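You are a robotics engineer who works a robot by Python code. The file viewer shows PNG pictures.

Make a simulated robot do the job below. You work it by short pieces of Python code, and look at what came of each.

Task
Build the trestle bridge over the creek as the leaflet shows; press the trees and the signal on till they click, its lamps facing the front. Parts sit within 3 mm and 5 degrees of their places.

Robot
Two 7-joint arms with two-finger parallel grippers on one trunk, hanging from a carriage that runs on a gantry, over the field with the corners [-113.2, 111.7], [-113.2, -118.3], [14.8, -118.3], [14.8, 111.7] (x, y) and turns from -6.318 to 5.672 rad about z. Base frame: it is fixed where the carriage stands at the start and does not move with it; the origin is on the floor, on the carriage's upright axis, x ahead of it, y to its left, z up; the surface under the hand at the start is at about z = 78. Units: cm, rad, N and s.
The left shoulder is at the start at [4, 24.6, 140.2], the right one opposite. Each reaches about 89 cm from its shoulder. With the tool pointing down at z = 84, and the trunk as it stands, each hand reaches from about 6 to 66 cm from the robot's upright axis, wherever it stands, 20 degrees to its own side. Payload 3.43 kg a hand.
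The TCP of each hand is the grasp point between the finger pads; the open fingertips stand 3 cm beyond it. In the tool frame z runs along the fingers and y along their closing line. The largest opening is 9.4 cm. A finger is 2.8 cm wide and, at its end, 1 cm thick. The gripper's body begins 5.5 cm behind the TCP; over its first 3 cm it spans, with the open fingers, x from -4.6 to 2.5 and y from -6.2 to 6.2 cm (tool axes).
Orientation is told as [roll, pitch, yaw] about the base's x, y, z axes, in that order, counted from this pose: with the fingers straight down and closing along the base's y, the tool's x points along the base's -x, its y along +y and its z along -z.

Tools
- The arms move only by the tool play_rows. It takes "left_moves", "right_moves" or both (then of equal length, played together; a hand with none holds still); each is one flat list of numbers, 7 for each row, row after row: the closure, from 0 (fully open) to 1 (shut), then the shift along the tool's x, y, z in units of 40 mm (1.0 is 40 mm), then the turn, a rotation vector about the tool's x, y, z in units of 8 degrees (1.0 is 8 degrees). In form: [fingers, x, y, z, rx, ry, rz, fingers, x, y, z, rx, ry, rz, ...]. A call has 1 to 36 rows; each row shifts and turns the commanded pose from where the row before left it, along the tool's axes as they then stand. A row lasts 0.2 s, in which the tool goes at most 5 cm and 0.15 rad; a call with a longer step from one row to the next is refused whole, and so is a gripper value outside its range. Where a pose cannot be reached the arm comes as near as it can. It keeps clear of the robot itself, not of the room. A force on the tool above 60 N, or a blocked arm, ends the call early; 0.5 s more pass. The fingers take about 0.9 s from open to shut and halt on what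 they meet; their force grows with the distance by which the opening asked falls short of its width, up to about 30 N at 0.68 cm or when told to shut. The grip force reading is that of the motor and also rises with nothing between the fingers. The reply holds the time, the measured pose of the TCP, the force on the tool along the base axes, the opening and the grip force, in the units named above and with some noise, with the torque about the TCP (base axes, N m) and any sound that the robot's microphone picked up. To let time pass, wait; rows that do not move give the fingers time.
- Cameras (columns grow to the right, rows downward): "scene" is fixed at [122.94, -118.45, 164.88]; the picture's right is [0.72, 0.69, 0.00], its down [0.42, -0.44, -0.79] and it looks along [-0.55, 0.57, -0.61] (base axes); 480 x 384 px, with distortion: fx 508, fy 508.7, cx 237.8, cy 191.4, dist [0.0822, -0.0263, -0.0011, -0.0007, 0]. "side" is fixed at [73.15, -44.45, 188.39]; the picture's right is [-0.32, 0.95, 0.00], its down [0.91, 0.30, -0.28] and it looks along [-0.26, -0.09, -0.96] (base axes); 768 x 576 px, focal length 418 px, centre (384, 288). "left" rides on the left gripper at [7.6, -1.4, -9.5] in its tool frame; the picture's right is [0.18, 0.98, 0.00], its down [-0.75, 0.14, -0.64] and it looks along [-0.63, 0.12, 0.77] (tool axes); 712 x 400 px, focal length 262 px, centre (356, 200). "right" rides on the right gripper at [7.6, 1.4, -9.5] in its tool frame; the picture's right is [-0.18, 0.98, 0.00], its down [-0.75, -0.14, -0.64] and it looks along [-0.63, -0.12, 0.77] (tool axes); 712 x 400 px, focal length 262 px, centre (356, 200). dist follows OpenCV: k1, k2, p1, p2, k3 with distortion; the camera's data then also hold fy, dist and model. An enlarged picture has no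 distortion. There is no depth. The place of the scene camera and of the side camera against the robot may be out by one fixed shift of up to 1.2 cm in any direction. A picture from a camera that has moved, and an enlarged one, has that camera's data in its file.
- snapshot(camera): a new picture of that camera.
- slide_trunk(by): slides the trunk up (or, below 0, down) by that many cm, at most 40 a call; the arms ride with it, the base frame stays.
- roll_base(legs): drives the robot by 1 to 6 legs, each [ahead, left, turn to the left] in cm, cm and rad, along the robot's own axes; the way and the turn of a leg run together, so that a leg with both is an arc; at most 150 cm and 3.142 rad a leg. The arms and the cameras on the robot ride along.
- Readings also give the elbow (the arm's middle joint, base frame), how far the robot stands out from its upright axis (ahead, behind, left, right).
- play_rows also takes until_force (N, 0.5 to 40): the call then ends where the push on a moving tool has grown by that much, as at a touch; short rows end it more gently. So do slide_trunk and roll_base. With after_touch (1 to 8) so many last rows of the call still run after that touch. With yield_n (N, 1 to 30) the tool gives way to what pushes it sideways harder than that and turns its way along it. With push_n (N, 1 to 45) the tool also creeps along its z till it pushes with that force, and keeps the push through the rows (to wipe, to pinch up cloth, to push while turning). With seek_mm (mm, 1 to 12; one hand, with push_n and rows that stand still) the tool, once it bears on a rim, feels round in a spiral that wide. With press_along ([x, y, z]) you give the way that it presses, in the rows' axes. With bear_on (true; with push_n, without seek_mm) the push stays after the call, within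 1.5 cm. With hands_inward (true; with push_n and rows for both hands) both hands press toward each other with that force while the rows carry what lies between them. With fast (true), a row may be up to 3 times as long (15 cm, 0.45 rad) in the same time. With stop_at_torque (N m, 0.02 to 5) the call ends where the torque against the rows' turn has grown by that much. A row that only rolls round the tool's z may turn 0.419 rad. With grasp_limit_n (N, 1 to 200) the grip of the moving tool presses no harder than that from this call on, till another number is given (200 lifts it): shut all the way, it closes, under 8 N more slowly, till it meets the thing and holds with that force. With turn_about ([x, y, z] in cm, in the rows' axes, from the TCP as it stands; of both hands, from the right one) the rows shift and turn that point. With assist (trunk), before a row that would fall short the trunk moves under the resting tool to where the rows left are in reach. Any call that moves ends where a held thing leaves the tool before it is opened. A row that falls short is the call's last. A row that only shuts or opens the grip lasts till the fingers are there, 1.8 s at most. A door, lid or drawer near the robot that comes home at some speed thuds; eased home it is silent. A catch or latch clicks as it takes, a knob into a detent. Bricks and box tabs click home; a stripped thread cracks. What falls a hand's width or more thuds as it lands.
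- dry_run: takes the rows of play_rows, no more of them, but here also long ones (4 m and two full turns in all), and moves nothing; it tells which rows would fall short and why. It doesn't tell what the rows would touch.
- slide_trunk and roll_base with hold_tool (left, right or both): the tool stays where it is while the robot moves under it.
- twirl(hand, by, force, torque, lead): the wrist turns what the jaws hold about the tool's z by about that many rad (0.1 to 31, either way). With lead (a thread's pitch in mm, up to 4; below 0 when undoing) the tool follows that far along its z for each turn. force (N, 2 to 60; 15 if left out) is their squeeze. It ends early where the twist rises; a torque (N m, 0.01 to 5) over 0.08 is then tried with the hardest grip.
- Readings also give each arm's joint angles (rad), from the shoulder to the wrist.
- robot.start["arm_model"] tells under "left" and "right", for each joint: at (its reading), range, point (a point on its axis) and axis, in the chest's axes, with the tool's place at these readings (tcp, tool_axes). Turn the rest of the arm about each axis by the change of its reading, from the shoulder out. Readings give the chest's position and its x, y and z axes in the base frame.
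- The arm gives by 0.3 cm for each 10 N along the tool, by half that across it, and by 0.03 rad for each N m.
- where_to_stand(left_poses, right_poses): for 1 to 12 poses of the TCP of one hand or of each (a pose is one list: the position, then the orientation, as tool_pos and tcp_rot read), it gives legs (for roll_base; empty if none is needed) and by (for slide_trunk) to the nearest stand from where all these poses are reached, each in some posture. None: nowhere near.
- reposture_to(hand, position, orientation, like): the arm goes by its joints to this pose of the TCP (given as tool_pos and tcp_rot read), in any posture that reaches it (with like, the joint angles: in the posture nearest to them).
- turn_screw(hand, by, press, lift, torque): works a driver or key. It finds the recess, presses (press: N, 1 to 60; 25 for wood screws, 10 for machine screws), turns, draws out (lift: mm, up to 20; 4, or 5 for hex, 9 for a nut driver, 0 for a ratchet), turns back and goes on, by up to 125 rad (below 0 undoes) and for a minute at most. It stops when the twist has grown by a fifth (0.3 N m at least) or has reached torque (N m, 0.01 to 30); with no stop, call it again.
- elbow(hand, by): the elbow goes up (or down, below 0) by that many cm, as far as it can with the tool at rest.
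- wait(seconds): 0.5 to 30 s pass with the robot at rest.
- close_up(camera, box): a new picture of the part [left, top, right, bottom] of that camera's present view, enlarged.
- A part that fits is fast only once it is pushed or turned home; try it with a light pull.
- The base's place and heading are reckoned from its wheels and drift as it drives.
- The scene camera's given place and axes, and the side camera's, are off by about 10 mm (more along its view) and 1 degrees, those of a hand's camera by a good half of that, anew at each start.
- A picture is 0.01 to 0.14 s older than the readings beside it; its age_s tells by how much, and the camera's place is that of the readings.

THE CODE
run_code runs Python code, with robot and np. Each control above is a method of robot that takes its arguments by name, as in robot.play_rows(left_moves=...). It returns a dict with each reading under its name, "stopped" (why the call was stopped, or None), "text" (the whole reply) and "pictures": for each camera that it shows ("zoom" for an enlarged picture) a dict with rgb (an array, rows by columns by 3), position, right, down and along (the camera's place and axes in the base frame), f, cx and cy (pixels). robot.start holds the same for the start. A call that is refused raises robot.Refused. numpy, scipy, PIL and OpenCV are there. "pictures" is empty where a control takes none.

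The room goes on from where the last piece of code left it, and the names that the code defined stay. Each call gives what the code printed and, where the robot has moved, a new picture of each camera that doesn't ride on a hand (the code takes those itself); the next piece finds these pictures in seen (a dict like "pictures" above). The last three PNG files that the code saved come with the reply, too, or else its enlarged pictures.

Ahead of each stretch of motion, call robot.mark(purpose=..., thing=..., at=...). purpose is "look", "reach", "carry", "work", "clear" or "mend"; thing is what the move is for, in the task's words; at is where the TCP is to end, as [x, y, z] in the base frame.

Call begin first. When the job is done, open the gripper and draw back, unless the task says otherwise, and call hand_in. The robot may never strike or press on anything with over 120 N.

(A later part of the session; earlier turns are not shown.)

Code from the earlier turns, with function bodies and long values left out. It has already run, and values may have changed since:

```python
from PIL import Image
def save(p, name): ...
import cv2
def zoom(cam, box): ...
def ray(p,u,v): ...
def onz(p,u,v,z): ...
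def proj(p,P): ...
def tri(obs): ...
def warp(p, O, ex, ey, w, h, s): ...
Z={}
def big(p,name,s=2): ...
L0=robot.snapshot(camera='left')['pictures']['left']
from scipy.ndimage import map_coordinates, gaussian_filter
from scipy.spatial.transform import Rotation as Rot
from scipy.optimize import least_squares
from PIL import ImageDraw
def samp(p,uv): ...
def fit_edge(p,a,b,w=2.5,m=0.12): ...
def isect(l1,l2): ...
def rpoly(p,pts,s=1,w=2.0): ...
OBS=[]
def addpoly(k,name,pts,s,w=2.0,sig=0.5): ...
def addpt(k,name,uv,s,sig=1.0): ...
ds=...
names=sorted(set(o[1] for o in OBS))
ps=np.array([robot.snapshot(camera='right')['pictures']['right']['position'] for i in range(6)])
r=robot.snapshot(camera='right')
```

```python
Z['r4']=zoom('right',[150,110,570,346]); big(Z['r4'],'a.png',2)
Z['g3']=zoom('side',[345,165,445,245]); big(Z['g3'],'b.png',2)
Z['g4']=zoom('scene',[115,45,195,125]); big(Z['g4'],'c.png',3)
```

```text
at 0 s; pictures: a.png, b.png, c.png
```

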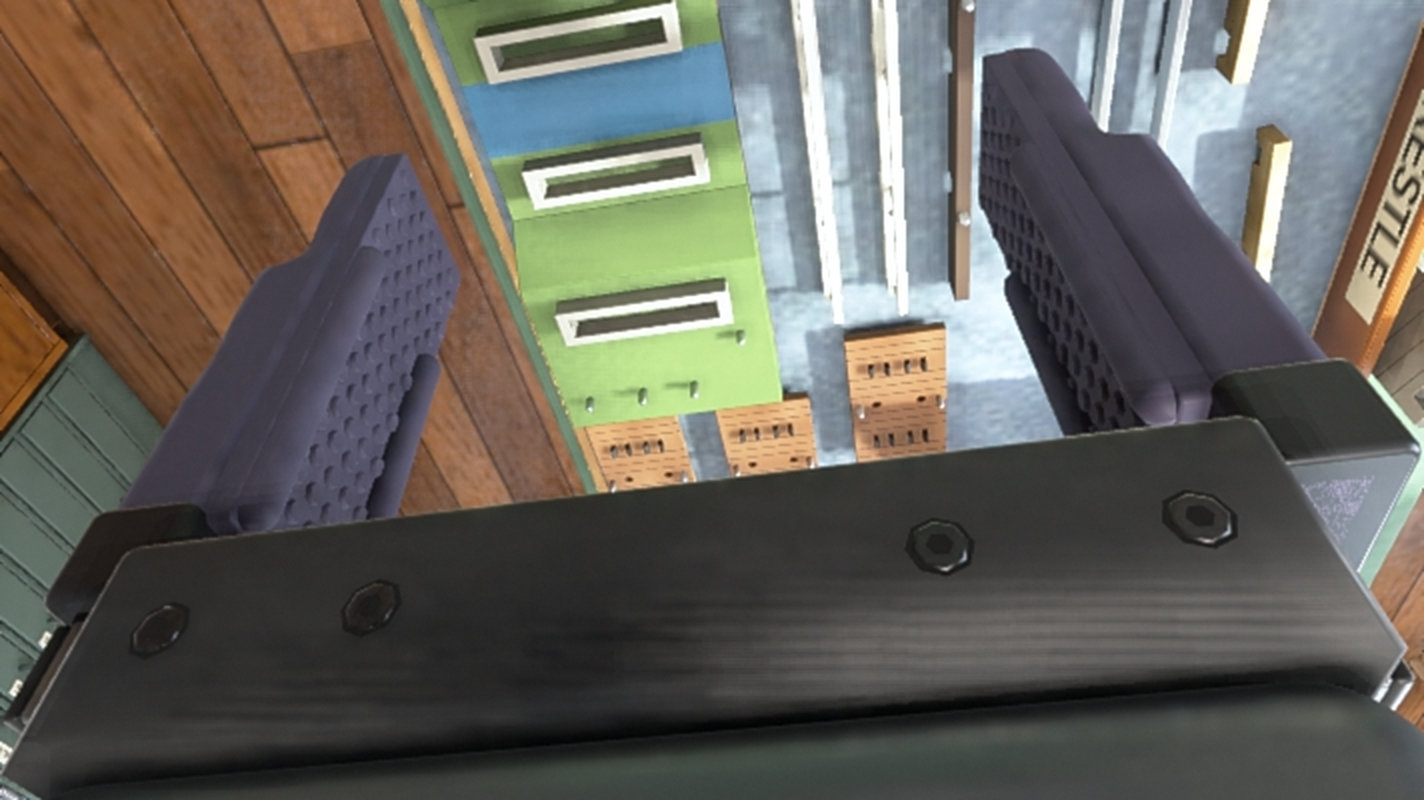

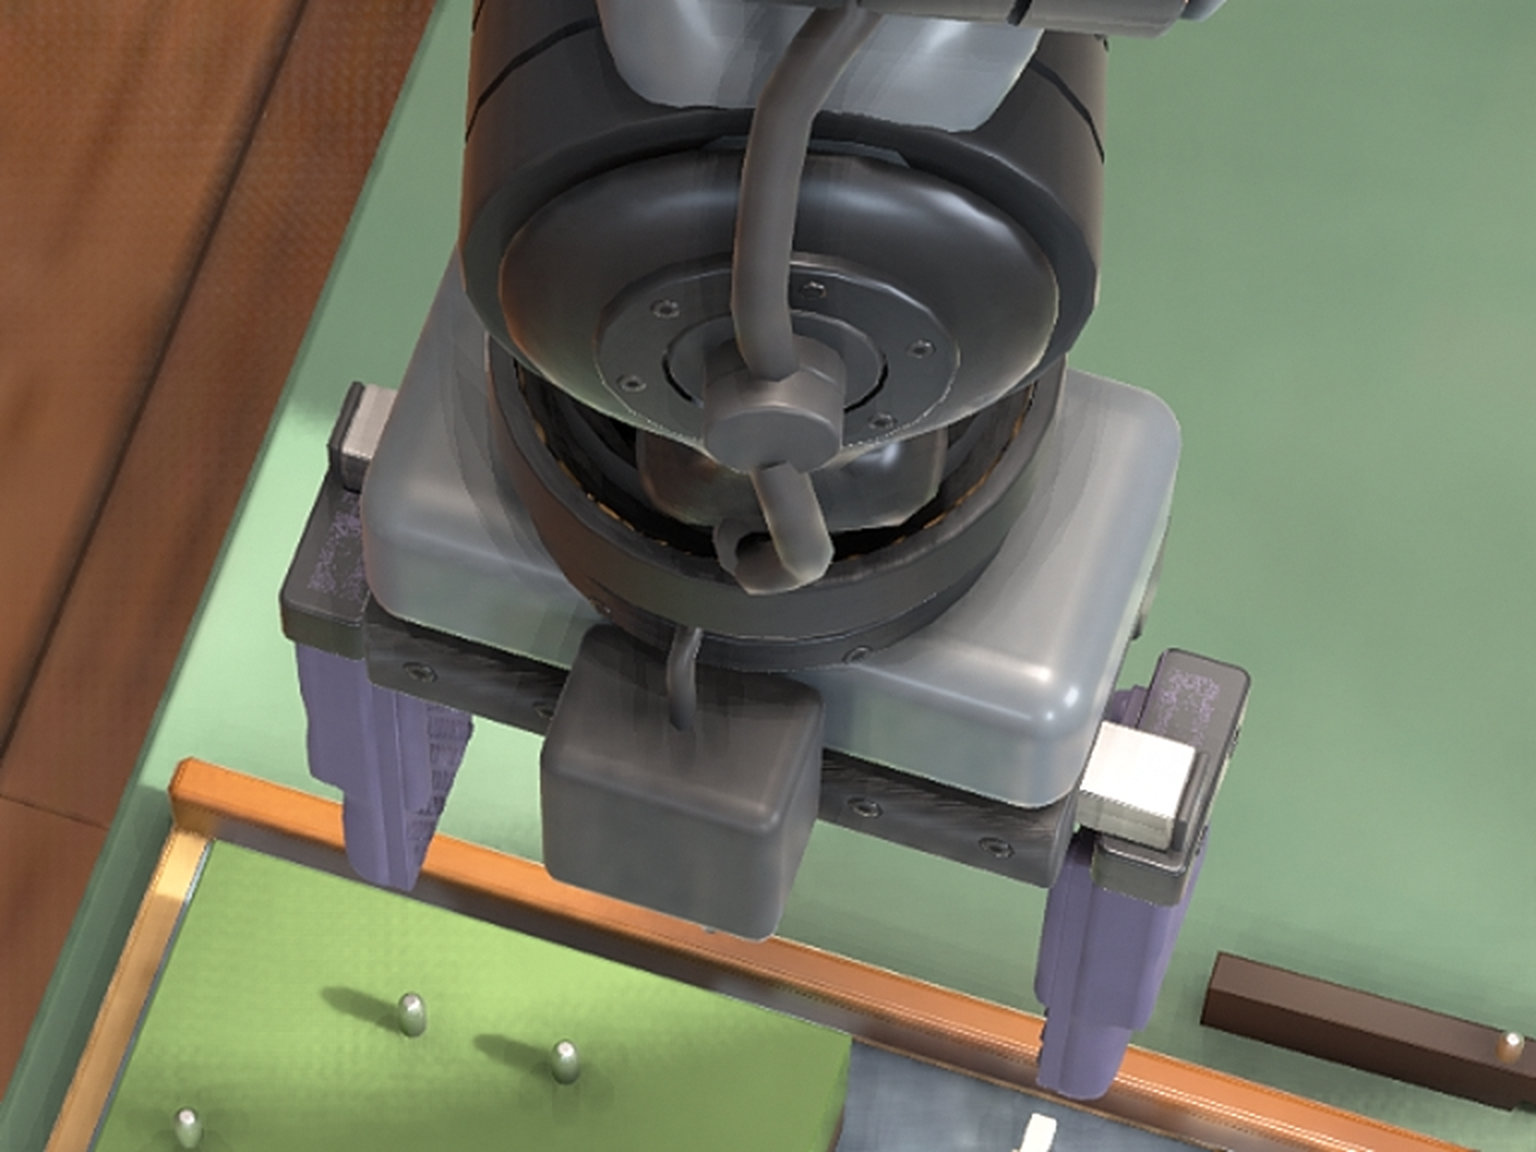

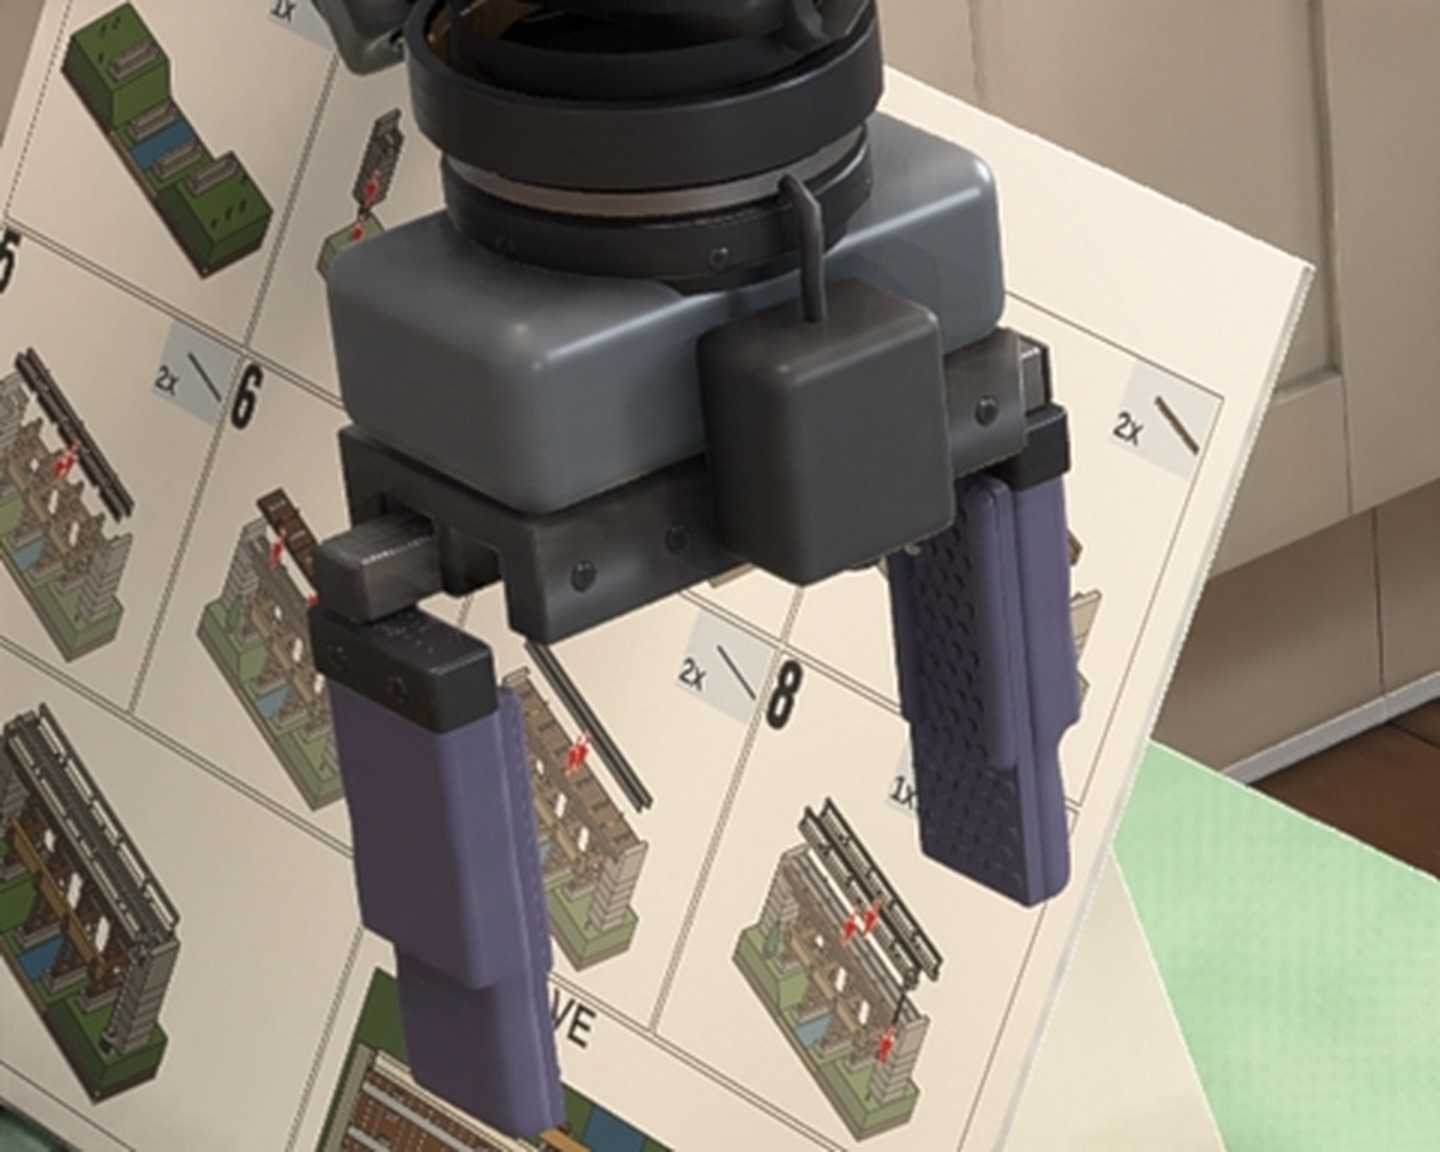

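```python
Z['l4']=zoom('left',[142,110,562,346]); big(Z['l4'],'a.png',2)
Z['l1']=zoom('left',[0,30,240,300]); big(Z['l1'],'b.png',3)
Z['g5']=zoom('scene',[300,10,380,90]); big(Z['g5'],'c.png',3)
```

```text
at 0 s; pictures: a.png, c.png
```

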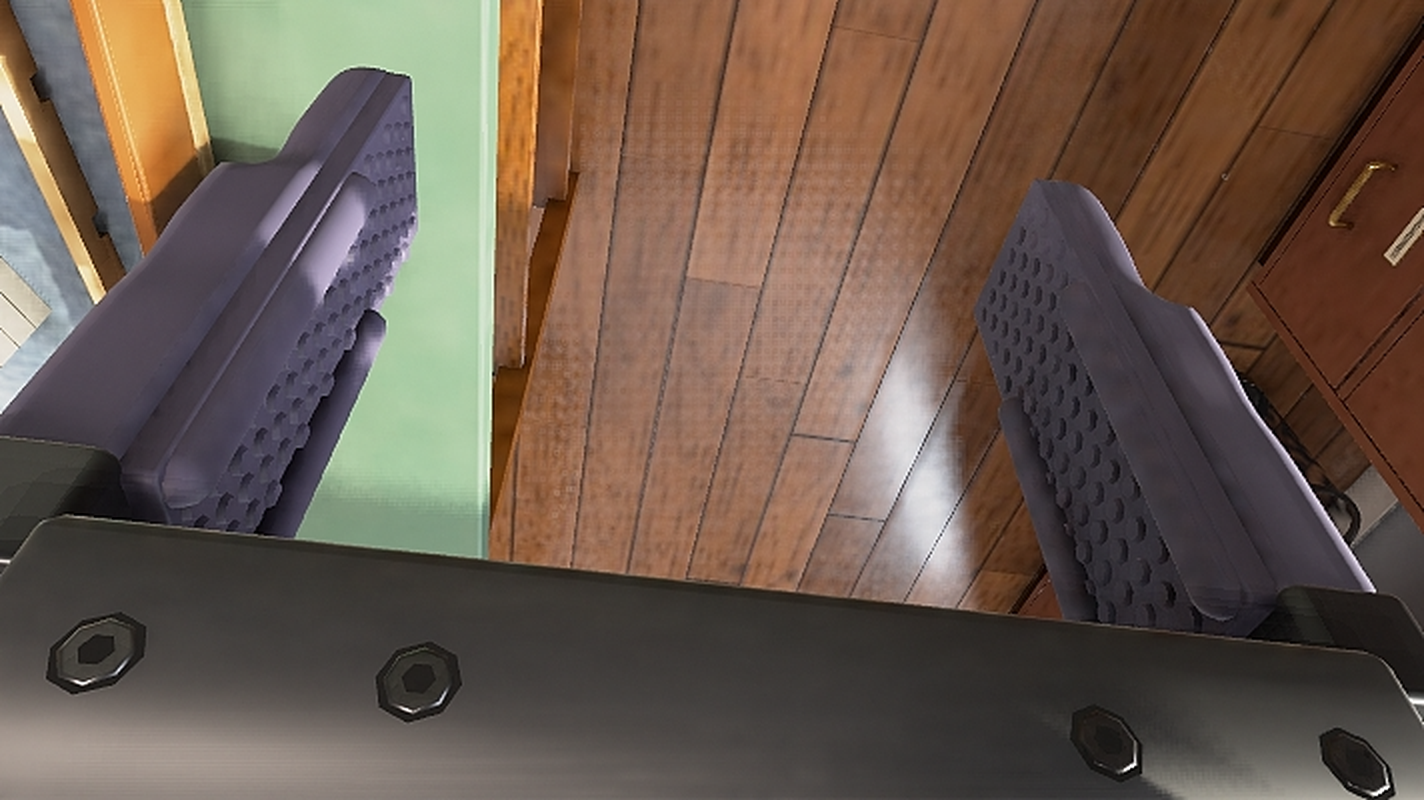

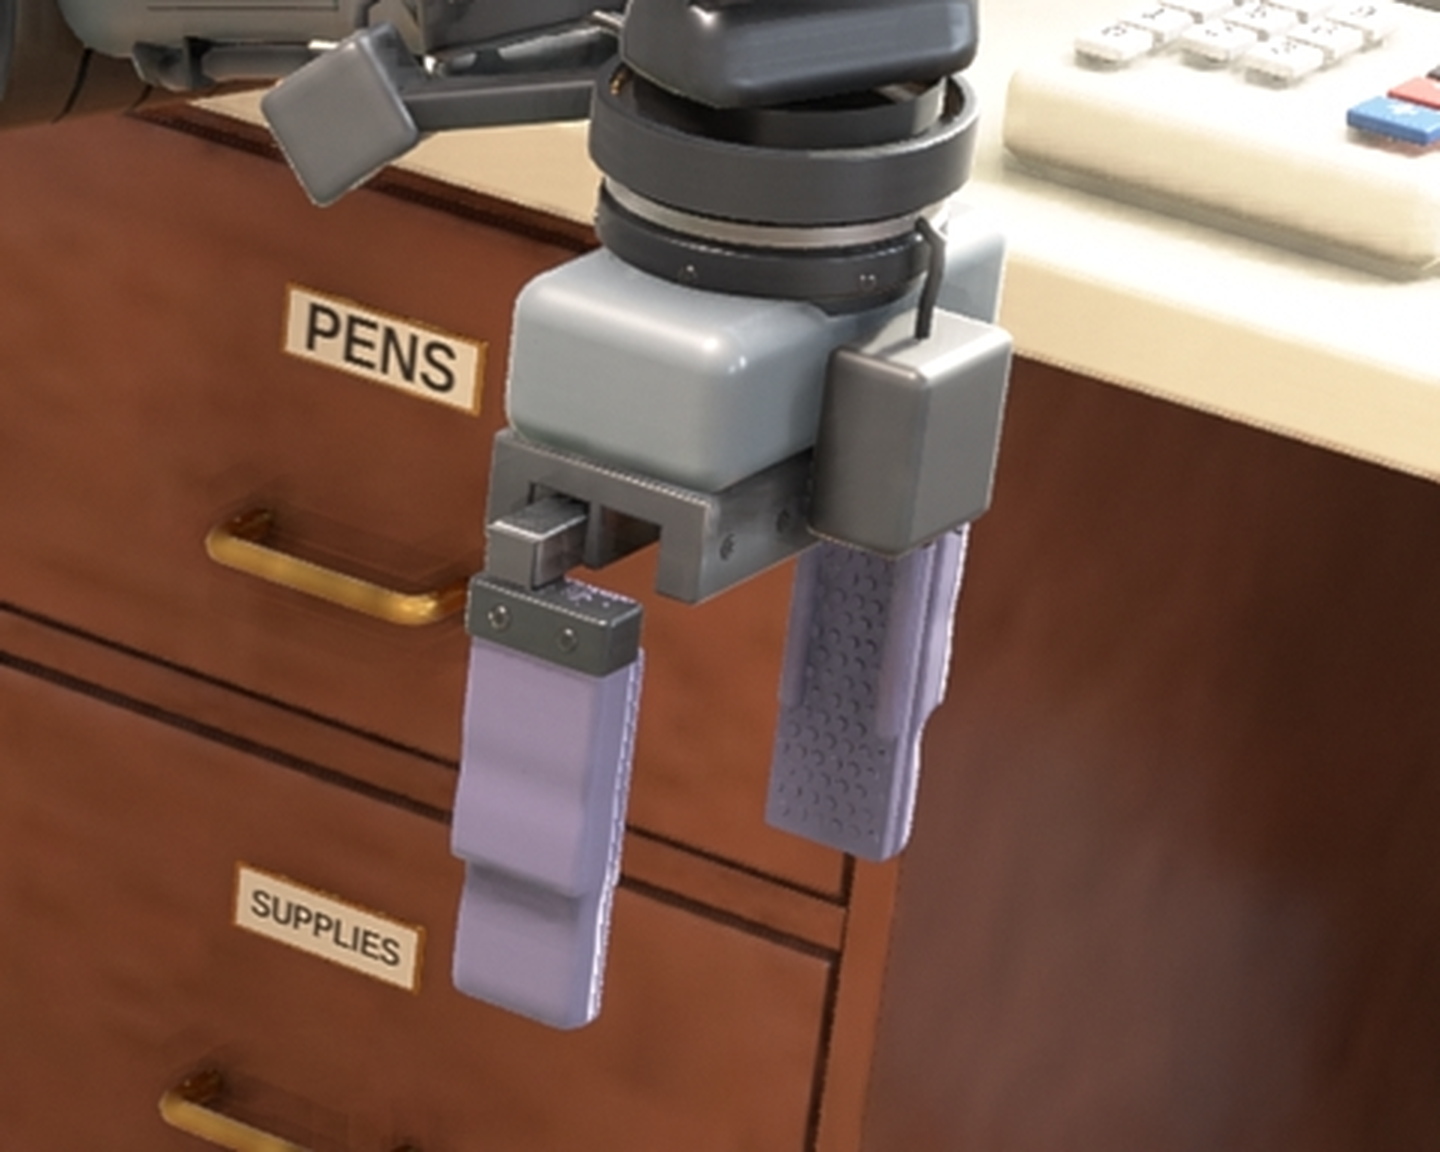

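```python
def nomount(sgn):
    al=np.array([-0.6310,-0.1182*sgn,0.7667]); al/=np.linalg.norm(al)
    ri=np.array([al[1],-al[0],0]); ri/=np.linalg.norm(ri); dn=np.cross(al,ri)
    return np.stack([ri,dn,al],1), np.array([7.64,1.43*sgn,-9.5])
MN={'right':nomount(1),'left':nomount(-1)}
def camR(p):
    R=np.stack([p['right'],p['down'],p['along']],1).astype(float); U,S,V=np.linalg.svd(R); return U@V
def toolpose_from(p,h):
    Rm,tm=MN[h]; Rt=camR(p)@Rm.T; return np.array(p['position'])-Rt@tm, Rt
def toolpose(h='right'):
    return toolpose_from(robot.snapshot(camera=h)['pictures'][h],h)
TP0={h:toolpose(h) for h in ('left','right')}
print(MN['right'][0].T, TP0)
camname={'s':'side','c':'scene','r':'right','l':'left'}
for k,p in Z.items():
    p['cam']={'g1':'side','g2':'scene','g3':'side','g4':'scene','g5':'scene'}.get(k) or camname[k[0]]; p['ep']=0; p['tp']=TP0
GOBS=[] # (pic, hand, fn name, signs, uv, sigma)
def gadd(k,h,kind,sx,sy,uv,s,sig=0.7): GOBS.append((k,h,kind,sx,sy,np.array(uv,float)/s,sig))
for kind,sy,uv in [('b',-1,(419,671)),('a',1,(865,807)),('b',1,(996,848))]: gadd('g3','right',kind,-1,sy,uv,2)
for kind,sy,uv in [('b',-1,(583,576)),('a',-1,(678,539)),('b',1,(987,410))]: gadd('g4','right',kind,-1,sy,uv,3)
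for kind,sy,uv in [('b',-1,(727,546)),('a',-1,(785,521))]: gadd('g5','left',kind,-1,sy,uv,3)
for (kind,sy),uv in zip([('b',-1),('a',-1),('a',1),('b',1)],[(159,630),(371,607),(939,546),(1200,519)]): gadd('r4','right',kind,1,sy,uv,2,1.0)
for (kind,sy),uv in zip([('b',-1),('a',-1),('a',1),('b',1)],[(96,652),(418,681),(1106,743),(1357,764)]): gadd('l4','left',kind,1,sy,uv,2,1.0)
for (sx,sy),uv in zip([(1,-1),(-1,-1),(1,1),(-1,1)],[(404,154),(459,278),(984,57),(981,205)]): gadd('r4','right','f',sx,sy,uv,2,1.5)
for (sx,sy),uv in zip([(1,-1),(-1,-1),(1,1),(-1,1)],[(411,77),(417,222),(1034,181),(975,316)]): gadd('l4','left','f',sx,sy,uv,2,1.5)
gadd('g4','right','f',1,1,(920,853),3,1.5); gadd('g4','right','f',-1,1,(1031,905),3,1.5); gadd('g5','left','f',1,1,(766,825),3,1.5)
CAMS=['side','scene','right','left']
CAL={c:np.zeros(6) for c in CAMS}; CAL['g']=np.array([2.3,2.2,4.3,-6.4,1.3,4.7,3.0]); CAL['ep']=np.zeros(3)
CUR_EP=0
def epT(ep,cal):
    if ep==CUR_EP: return np.eye(3),np.zeros(3)
    e=cal['ep']; return Rot.from_rotvec([0,0,e[2]]).as_matrix(), np.array([e[0],e[1],0])
def campose(p,cal=None):
    cal=cal or CAL; c=cal[p['cam']]
    if '_R' not in p: p['_R']=camR(p)
    R=p['_R']; t=np.array(p['position'],float)+R@c[:3]; R=R@Rot.from_rotvec(c[3:]).as_matrix()
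    if p['cam'] in ('left','right'):
        Re,te=epT(p['ep'],cal); R=Re@R; t=Re@t+te
    return R,t
def cp(p):
    R,t=campose(p); q=dict(p); q['position']=t; q['right'],q['down'],q['along']=R.T; return q
def pj(p,R,t,X):
    q=(X-t)@R; return q[...,:2]/q[...,2:]*p['f']+[p['cx'],p['cy']]
PTS={}
CONS=[]  # functions PTS->residual list
def BA(verbose=True):
    from collections import Counter
    cnt={}
    for k,n,uv,s in OBS: cnt.setdefault(n,set()).add((Z[k]['cam'],tuple(np.round(Z[k]['position'],0))))
    names=sorted(n for n in cnt if len(cnt[n])>1); ix={n:i for i,n in enumerate(names)}
    for n in names:
        if n not in PTS: PTS[n]=tri([(cp(Z[k]),*uv) for k,m,uv,s in OBS if m==n])[0]
    grp={}
    for k,n,uv,s in OBS:
        if n in ix: grp.setdefault(k,[]).append((ix[n],uv,s,n))
    grp={k:(np.array([a[0] for a in v]),np.array([a[1] for a in v]),np.array([a[2] for a in v]),[a[3] for a in v]) for k,v in grp.items()}
    keys=CAMS+['g','ep']; sz=np.cumsum([0]+[len(CAL[k]) for k in keys])
    x0=np.concatenate([CAL[k] for k in keys]+[PTS[n] for n in names])
    def un(x): return {k:x[sz[i]:sz[i+1]] for i,k in enumerate(keys)}, x[sz[-1]:].reshape(-1,3)
    def res(x,detail=False):
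        cal,X=un(x); out=[]; det={}; cc={}
        def P(k):
            if k not in cc: cc[k]=campose(Z[k],cal)
            return cc[k]
        for k,(i,uv,s,nm) in grp.items():
            e=pj(Z[k],*P(k),X[i])-uv; out.append((e/s[:,None]).ravel()); det[k]=(e,nm)
        g=cal['g']; ge=[]
        for k,h,kind,sx,sy,uv,s in GOBS:
            loc={'a':[sx*g[0],sy*g[1],g[3]],'b':[sx*g[0],sy*g[2],g[3]],'f':[sx*g[4],sy*g[5],g[6]]}[kind]
            t,R=Z[k]['tp'][h]; Re,te=epT(Z[k]['ep'],cal); e=pj(Z[k],*P(k),Re@(t+R@loc)+te)-uv; out.append(e/s); ge.append(e)
        for c in CAMS:
            a,b=(1.2,0.02) if c in('side','scene') else (0.5,0.012); out.append(cal[c]/np.array([a,a,a,b,b,b]))
        out.append([(g[5]-4.71)/0.05,(g[6]-3.0)/0.1]); out.append(cal['ep']/[2,2,0.03])
        D={n:X[i] for n,i in ix.items()}
        for f in CONS: out.append(np.atleast_1d(f(D)))
        return (det,ge) if detail else np.concatenate(out)
    r=least_squares(res,x0,loss='soft_l1',f_scale=2.0,x_scale='jac',max_nfev=25)
    cal,X=un(r.x); CAL.update({k:v.copy() for k,v in cal.items()}); PTS.update({n:X[i].copy() for n,i in ix.items()})
    if verbose:
        det,ge=res(r.x,True); print('cost',r.cost,len(r.fun))
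        print({k:round(float(np.sqrt((e**2).mean())),2) for k,(e,n) in det.items()})
        print('bad',[(k,n[i],np.round(e[i],1)) for k,(e,n) in det.items() for i in range(len(n)) if np.abs(e[i]).max()>2])
        print('grip',np.round(np.abs(ge).max(1),1))
        sd=np.sqrt(np.diag(np.linalg.inv(r.jac.T@r.jac)))
        for i,k in enumerate(keys): print(k,np.round(CAL[k],4),'sd',np.round(sd[sz[i]:sz[i+1]],4))
def samez(ns,s=0.02):
    return lambda D:(lambda z:(z-z.mean())/s)(np.array([D[n][2] for n in ns]))
CONS+= [samez([f'S{a}{b}{i}' for a in (1,4) for b in 'io' for i in range(4)],0.03), samez([f'S{a}{b}{i}' for a in (2,3) for b in 'io' for i in range(4)],0.03), samez([f'D{a}{i}' for a in (1,2,3) for i in range(4)],0.03)]
import time; t0=time.time(); BA(); print(time.time()-t0)
for n in sorted(PTS): print(n,PTS[n])
```

```text
[[-0.184  0.983  0.   ]
 [-0.754 -0.141 -0.642]
 [-0.631 -0.118  0.767]] {'left': (array([ 50.3  ,  -0.679, 105.42 ]), array([[-1.   , -0.001,  0.   ],
       [-0.001,  1.   , -0.001],
       [-0.   , -0.001, -1.   ]])), 'right': (array([ 36.941, -54.949, 109.42 ]), array([[-1.   , -0.001, -0.   ],
       [-0.001,  1.   , -0.001],
       [ 0.   , -0.001, -1.   ]]))}
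cost 67.75850569603338 383
{'s1': 0.16, 's2': 0.26, 'c2': 0.31, 'r1': 0.15, 'r2': 0.35, 's6': 0.23, 'c5': 0.42, 's5': 0.13, 'c3': 0.2, 's3': 0.67, 'c4': 0.61, 'r3': 1.23}
bad []
grip [0.9 0.5 0.2 1.5 1.8 0.3 1.7 1.1 1.3 1.  0.3 1.3 0.3 0.6 0.1 0.7 1.1 0.4 1.8 3.2 0.8 3.1 0.7 2.7 0.8 1.8 0.5]
side [-0.265 -0.386  1.372  0.005 -0.003  0.   ] sd [0.129 0.162 0.268 0.002 0.002 0.002]
scene [ 0.522  0.06  -0.449 -0.002  0.003 -0.001] sd [0.262 0.234 0.245 0.001 0.002 0.001]
right [-0.093  0.313 -0.907 -0.003  0.009  0.002] sd [0.018 0.149 0.181 0.002 0.001 0.002]
left [ 0.126 -0.089  0.201  0.011 -0.002  0.001] sd [0.029 0.152 0.181 0.004 0.003 0.002]
g [ 2.36   2.154  3.934 -6.659  1.34   4.758  2.644] sd [0.036 0.009 0.013 0.231 0.024 0.025 0.23 ]
ep [ 0. -0.  0.] sd [2.   2.   0.03]
9.31108808517456
A1w0 [ 73.012 -34.325  90.809]
A1w1 [ 72.557 -33.323  90.83 ]
A1w2 [ 77.637 -30.976  90.833]
A1w3 [ 78.113 -31.96   90.783]
A2w0 [ 67.959 -16.465  89.772]
A2w1 [ 68.545 -15.524  89.776]
A2w2 [ 73.305 -18.439  89.712]
A2w3 [ 72.722 -19.386  89.716]
D10 [ 70.213 -68.274  80.781]
D11 [ 70.201 -62.225  80.796]
D12 [ 81.666 -62.264  80.761]
D13 [ 81.668 -68.295  80.792]
D20 [ 70.209 -59.682  80.806]
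D21 [ 70.205 -53.664  80.817]
D22 [ 81.673 -53.705  80.808]
D23 [ 81.683 -59.706  80.805]
D30 [ 65.802 -51.085  80.812]
D31 [ 65.806 -45.125  80.827]
D32 [ 77.287 -45.131  80.823]
D33 [ 77.282 -51.091  80.815]
S1i0 [ 36.735 -65.382  84.967]
S1i1 [ 36.746 -57.576  84.982]
S1i2 [ 37.956 -57.572  84.983]
S1i3 [ 37.952 -65.375  84.973]
S1o0 [ 36.24  -65.969  84.964]
S1o1 [ 36.242 -56.883  84.972]
S1o2 [ 38.459 -56.885  84.959]
S1o3 [ 38.447 -65.973  84.959]
S2i0 [ 43.739 -65.346  82.181]
S2i1 [ 43.727 -57.557  82.187]
S2i2 [ 44.956 -57.551  82.193]
S2i3 [ 44.94  -65.39   82.186]
S2o0 [ 43.227 -65.965  82.177]
S2o1 [ 43.236 -56.868  82.179]
S2o2 [ 45.424 -56.875  82.17 ]
S2o3 [ 45.444 -65.959  82.177]
S3i0 [ 50.729 -65.375  82.182]
S3i1 [ 50.718 -57.574  82.191]
S3i2 [ 51.928 -57.567  82.193]
S3i3 [ 51.929 -65.38   82.185]
S3o0 [ 50.205 -65.966  82.166]
S3o1 [ 50.215 -56.89   82.178]
S3o2 [ 52.428 -56.881  82.171]
S3o3 [ 52.429 -65.955  82.168]
S4i0 [ 57.699 -65.392  84.964]
S4i1 [ 57.708 -57.592  84.977]
S4i2 [ 58.892 -57.583  84.971]
S4i3 [ 58.917 -65.425  84.972]
S4o0 [ 57.196 -65.992  84.95 ]
S4o1 [ 57.186 -56.878  84.968]
S4o2 [ 59.417 -56.91   84.964]
S4o3 [ 59.406 -65.981  84.953]
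SG [ 39.807 -25.575  92.943]
T1 [ 29.935 -25.764  84.985]
T2 [ 44.835 -24.209  84.865]
at 0 s; pictures: none, as the robot has not moved
```

```python
def T(*ob):
    X,e=tri([(cp(Z[k]),u/s,v/s) for k,u,v,s in ob]); return np.round(X,2), float(np.abs(e).max())
def G(k,u,v,s,z): return np.round(onz(cp(Z[k]),u/s,v/s,z),2)
bent={'B1':([(382,272),(475,303),(457,356),(365,324)],[(281,305),(346,251),(395,283),(330,337)],[(281,231),(331,247),(313,303),(264,286)],[(203,367),(238,338),(287,371),(252,400)],[(529,322),(575,337),(557,393),(511,377)],[(385,222),(419,194),(467,225),(433,254)]),
'B2':([(324,457),(418,489),(400,544),(306,511)],[(448,547),(515,489),(565,524),(498,582)],[(225,418),(269,433),(251,490),(207,475)],[(373,607),(409,578),(459,613),(423,644)],[(469,508),(514,523),(497,581),(452,566)],[(551,456),(585,428),(634,461),(600,491)]),
'B3':([(468,778),(563,812),(546,870),(450,836)],[(830,397),(893,340),(946,374),(882,431)],[(366,739),(412,756),(393,815),(347,798)],[(759,460),(793,430),(847,465),(812,495)],[(621,834),(668,851),(651,911),(604,894)],[(930,310),(962,281),(1013,313),(981,343)]),
'B4':([(1121,995),(1215,1028),(1201,1085),(1107,1052)],[(1211,156),(1264,109),(1315,137),(1261,184)],[(1018,956),(1064,972),(1049,1029),(1003,1013)],[(1149,211),(1177,186),(1229,215),(1200,240)],[(1273,1050),(1319,1066),(1306,1124),(1260,1108)],[(1297,79),(1324,57),(1374,83),(1347,107)])}
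BP={}
for b,v in bent.items():
    pts=[]
    for j in range(3):
        a=rpoly(Z['s4'],v[2*j],2,1.5); c=rpoly(Z['c1'],v[2*j+1],3,1.0)
        pts.append([T(('s4',*a[i],1),('c1',*c[i],1))[0] for i in range(4)])
    pts=np.array(pts); BP[b]=pts; print(b,pts.mean((0,1)),'blocks',pts.mean(1).ravel()); print('  y',pts[...,1].ravel(),'\n  x',pts[...,0].ravel())
def grid(img,O,s,ax=(0,1),sg=(1,1),step=1,name=None):
    im=Image.fromarray(img); d=ImageDraw.Draw(im,'RGBA'); W,H=im.size
    for a in range(2):
        lo=O[ax[a]]; hi=lo+sg[a]*(W,H)[a]/s
        for v in np.arange(np.ceil(min(lo,hi)/step)*step,max(lo,hi),step):
            q=(v-lo)*sg[a]*s
            d.line([(q,0),(q,H)] if a==0 else [(0,q),(W,q)],fill=(255,0,0,70)); d.text((q+2,2) if a==0 else (2,q+2),f'{v:g}',fill=(255,255,0,255))
    if name: im.save(name)
    return im
def wp(k,O,ex,ey,w,h,s):
    p=cp(Z[k]) if isinstance(k,str) else cp(k)
    uu,vv=np.meshgrid((np.arange(int(w*s))+.5)/s,(np.arange(int(h*s))+.5)/s)
    P=np.array(O)+uu[...,None]*np.array(ex)+vv[...,None]*np.array(ey)
    uv=(proj(p,P)-0.5).astype(np.float32)
    return cv2.remap(np.asarray(p['rgb']).astype(np.uint8),uv[...,0],uv[...,1],cv2.INTER_CUBIC)
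ims=[]
for b in ('B3','B2'):
    c=BP[b].mean((0,1)); xf=BP[b][:,2:,0].mean(); O=[xf,c[1]-6,92]
    ims.append(np.array(grid(wp('c1',O,[0,1,0],[0,0,-1],12,14.5,65),O,65,(1,2),(1,-1))))
Image.fromarray(np.hstack(ims)).save('a.png')
print('floor',T(('s6',977,256,2),('c5',446,376,3)))
print('pegs')
for nm,a,b in [('treeL',('s1',717,313,2),('c2',224,315,3)),('aL1',('s1',866,236,2),('c2',244,203,3)),('aL2',('s1',968,268,2),('c2',331,156,3)),('sig',('s2',408,592,2),('c2',997,881,3)),('aR1',('s2',528,623,2),('c2',1088,799,3)),('aR2',('s2',638,662,2),('c2',1177,735,3)),('treeR',('s2',803,575,2),('c2',1171,610,3))]:
    print(nm,T(a,b))
print('bank',T(('s2',328,657,2),('c2',1016,989,3)),T(('s2',790,819,2),('c2',1382,718,3)),T(('s1',735,128,2),('c2',55,274,3)),T(('s1',1160,257,2),('c2',416,80,3)))
print('creek',T(('s1',538,711,2),('c2',457,640,3)),T(('s1',960,848,2),('c2',813,421,3)))
```

```text
B1 [ 80.269 -45.733  91.385] blocks [ 80.272 -45.723  91.39   80.257 -48.07   91.337  80.278 -43.405  91.427]
  y [-46.59 -44.84 -44.86 -46.6  -48.53 -47.6  -47.61 -48.54 -43.83 -42.97 -42.97 -43.85] 
  x [79.79 79.77 80.76 80.77 79.77 79.77 80.74 80.75 79.78 79.79 80.78 80.76]
B2 [ 83.876 -45.74   88.603] blocks [ 83.877 -45.71   88.568  83.87  -48.122  88.612  83.88  -43.387  88.627]
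  y [-46.59 -44.81 -44.82 -46.62 -48.53 -47.7  -47.72 -48.54 -43.8  -42.96 -42.98 -43.81] 
  x [83.39 83.39 84.36 84.37 83.37 83.37 84.38 84.36 83.38 83.39 84.38 84.37]
B3 [ 87.675 -41.556  91.416] blocks [ 87.675 -41.557  91.42   87.665 -43.915  91.39   87.685 -39.195  91.438]
  y [-42.42 -40.69 -40.68 -42.44 -44.34 -43.48 -43.48 -44.36 -39.61 -38.78 -38.78 -39.61] 
  x [87.19 87.18 88.17 88.16 87.17 87.17 88.17 88.15 87.2  87.2  88.18 88.16]
B4 [ 87.688 -29.373  88.738] blocks [ 87.692 -29.38   88.743  87.688 -31.727  88.725  87.683 -27.013  88.745]
  y [-30.24 -28.54 -28.53 -30.21 -32.15 -31.32 -31.3  -32.14 -27.44 -26.6  -26.61 -27.4 ] 
  x [87.2  87.19 88.19 88.19 87.19 87.2  88.18 88.18 87.19 87.19 88.17 88.18]
floor (array([ 66.94, -55.24,  79.5 ]), 0.3)
pegs
treeL (array([ 34.48, -66.12,  84.67]), 0.2)
aL1 (array([ 31.12, -62.94,  84.92]), 0.2)
aL2 (array([ 31.14, -59.96,  84.94]), 0.2)
sig (array([ 64.81, -66.23,  84.68]), 0.2)
aR1 (array([ 64.59, -63.01,  84.91]), 0.1)
aR2 (array([ 64.63, -60.02,  84.96]), 0.0)
treeR (array([ 61.22, -56.82,  84.77]), 0.3)
bank (array([ 66.96, -67.74,  83.78]), 0.6) (array([ 66.99, -55.2 ,  83.75]), 0.6) (array([ 28.72, -67.71,  83.81]), 0.1) (array([ 28.66, -55.17,  83.81]), 0.1)
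creek (array([ 45.83, -67.6 ,  81.04]), 0.5) (array([ 45.84, -55.28,  80.97]), 0.2)
at 0 s; pictures: a.png
```

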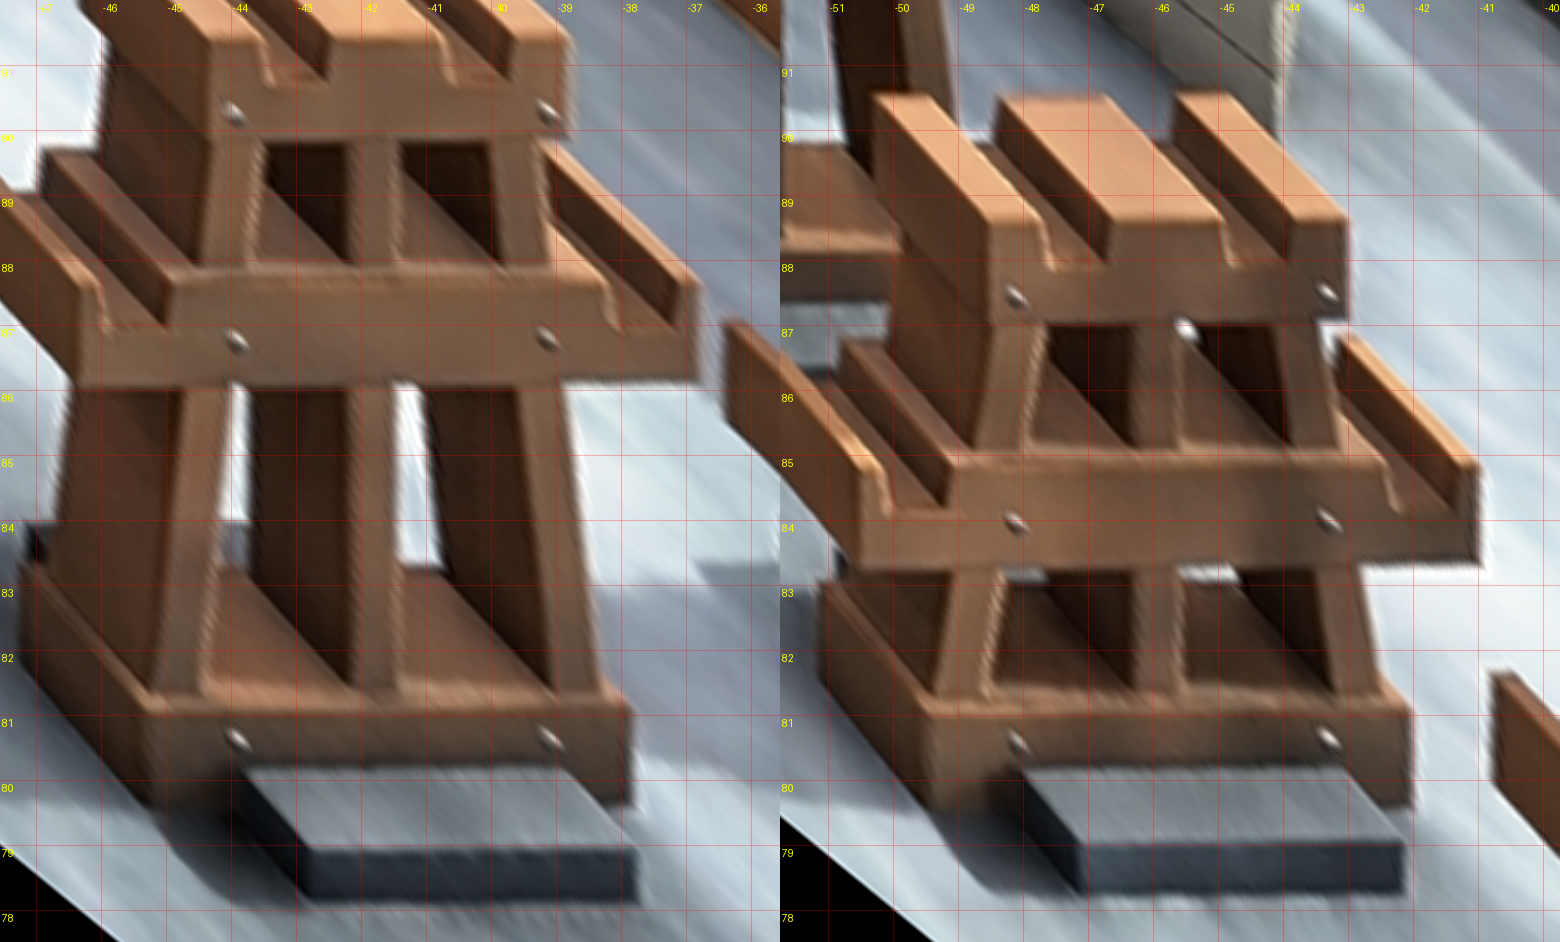

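```python
Z['s7']=zoom('side',[360,310,488,406]); big(Z['s7'],'a.png',2)
Z['c7']=zoom('scene',[145,135,235,207]); big(Z['c7'],'b.png',3)
Z['c8']=zoom('scene',[220,175,310,247]); big(Z['c8'],'c.png',3)
def reg(k,cam):
    Z[k]['cam']=cam; Z[k]['ep']=EP; Z[k]['tp']=TPC
EP=0; TPC=TP0
for k in ('s7','c7','c8'): reg(k,camname[k[0]])
```

```text
at 0 s; pictures: a.png, b.png, c.png
```

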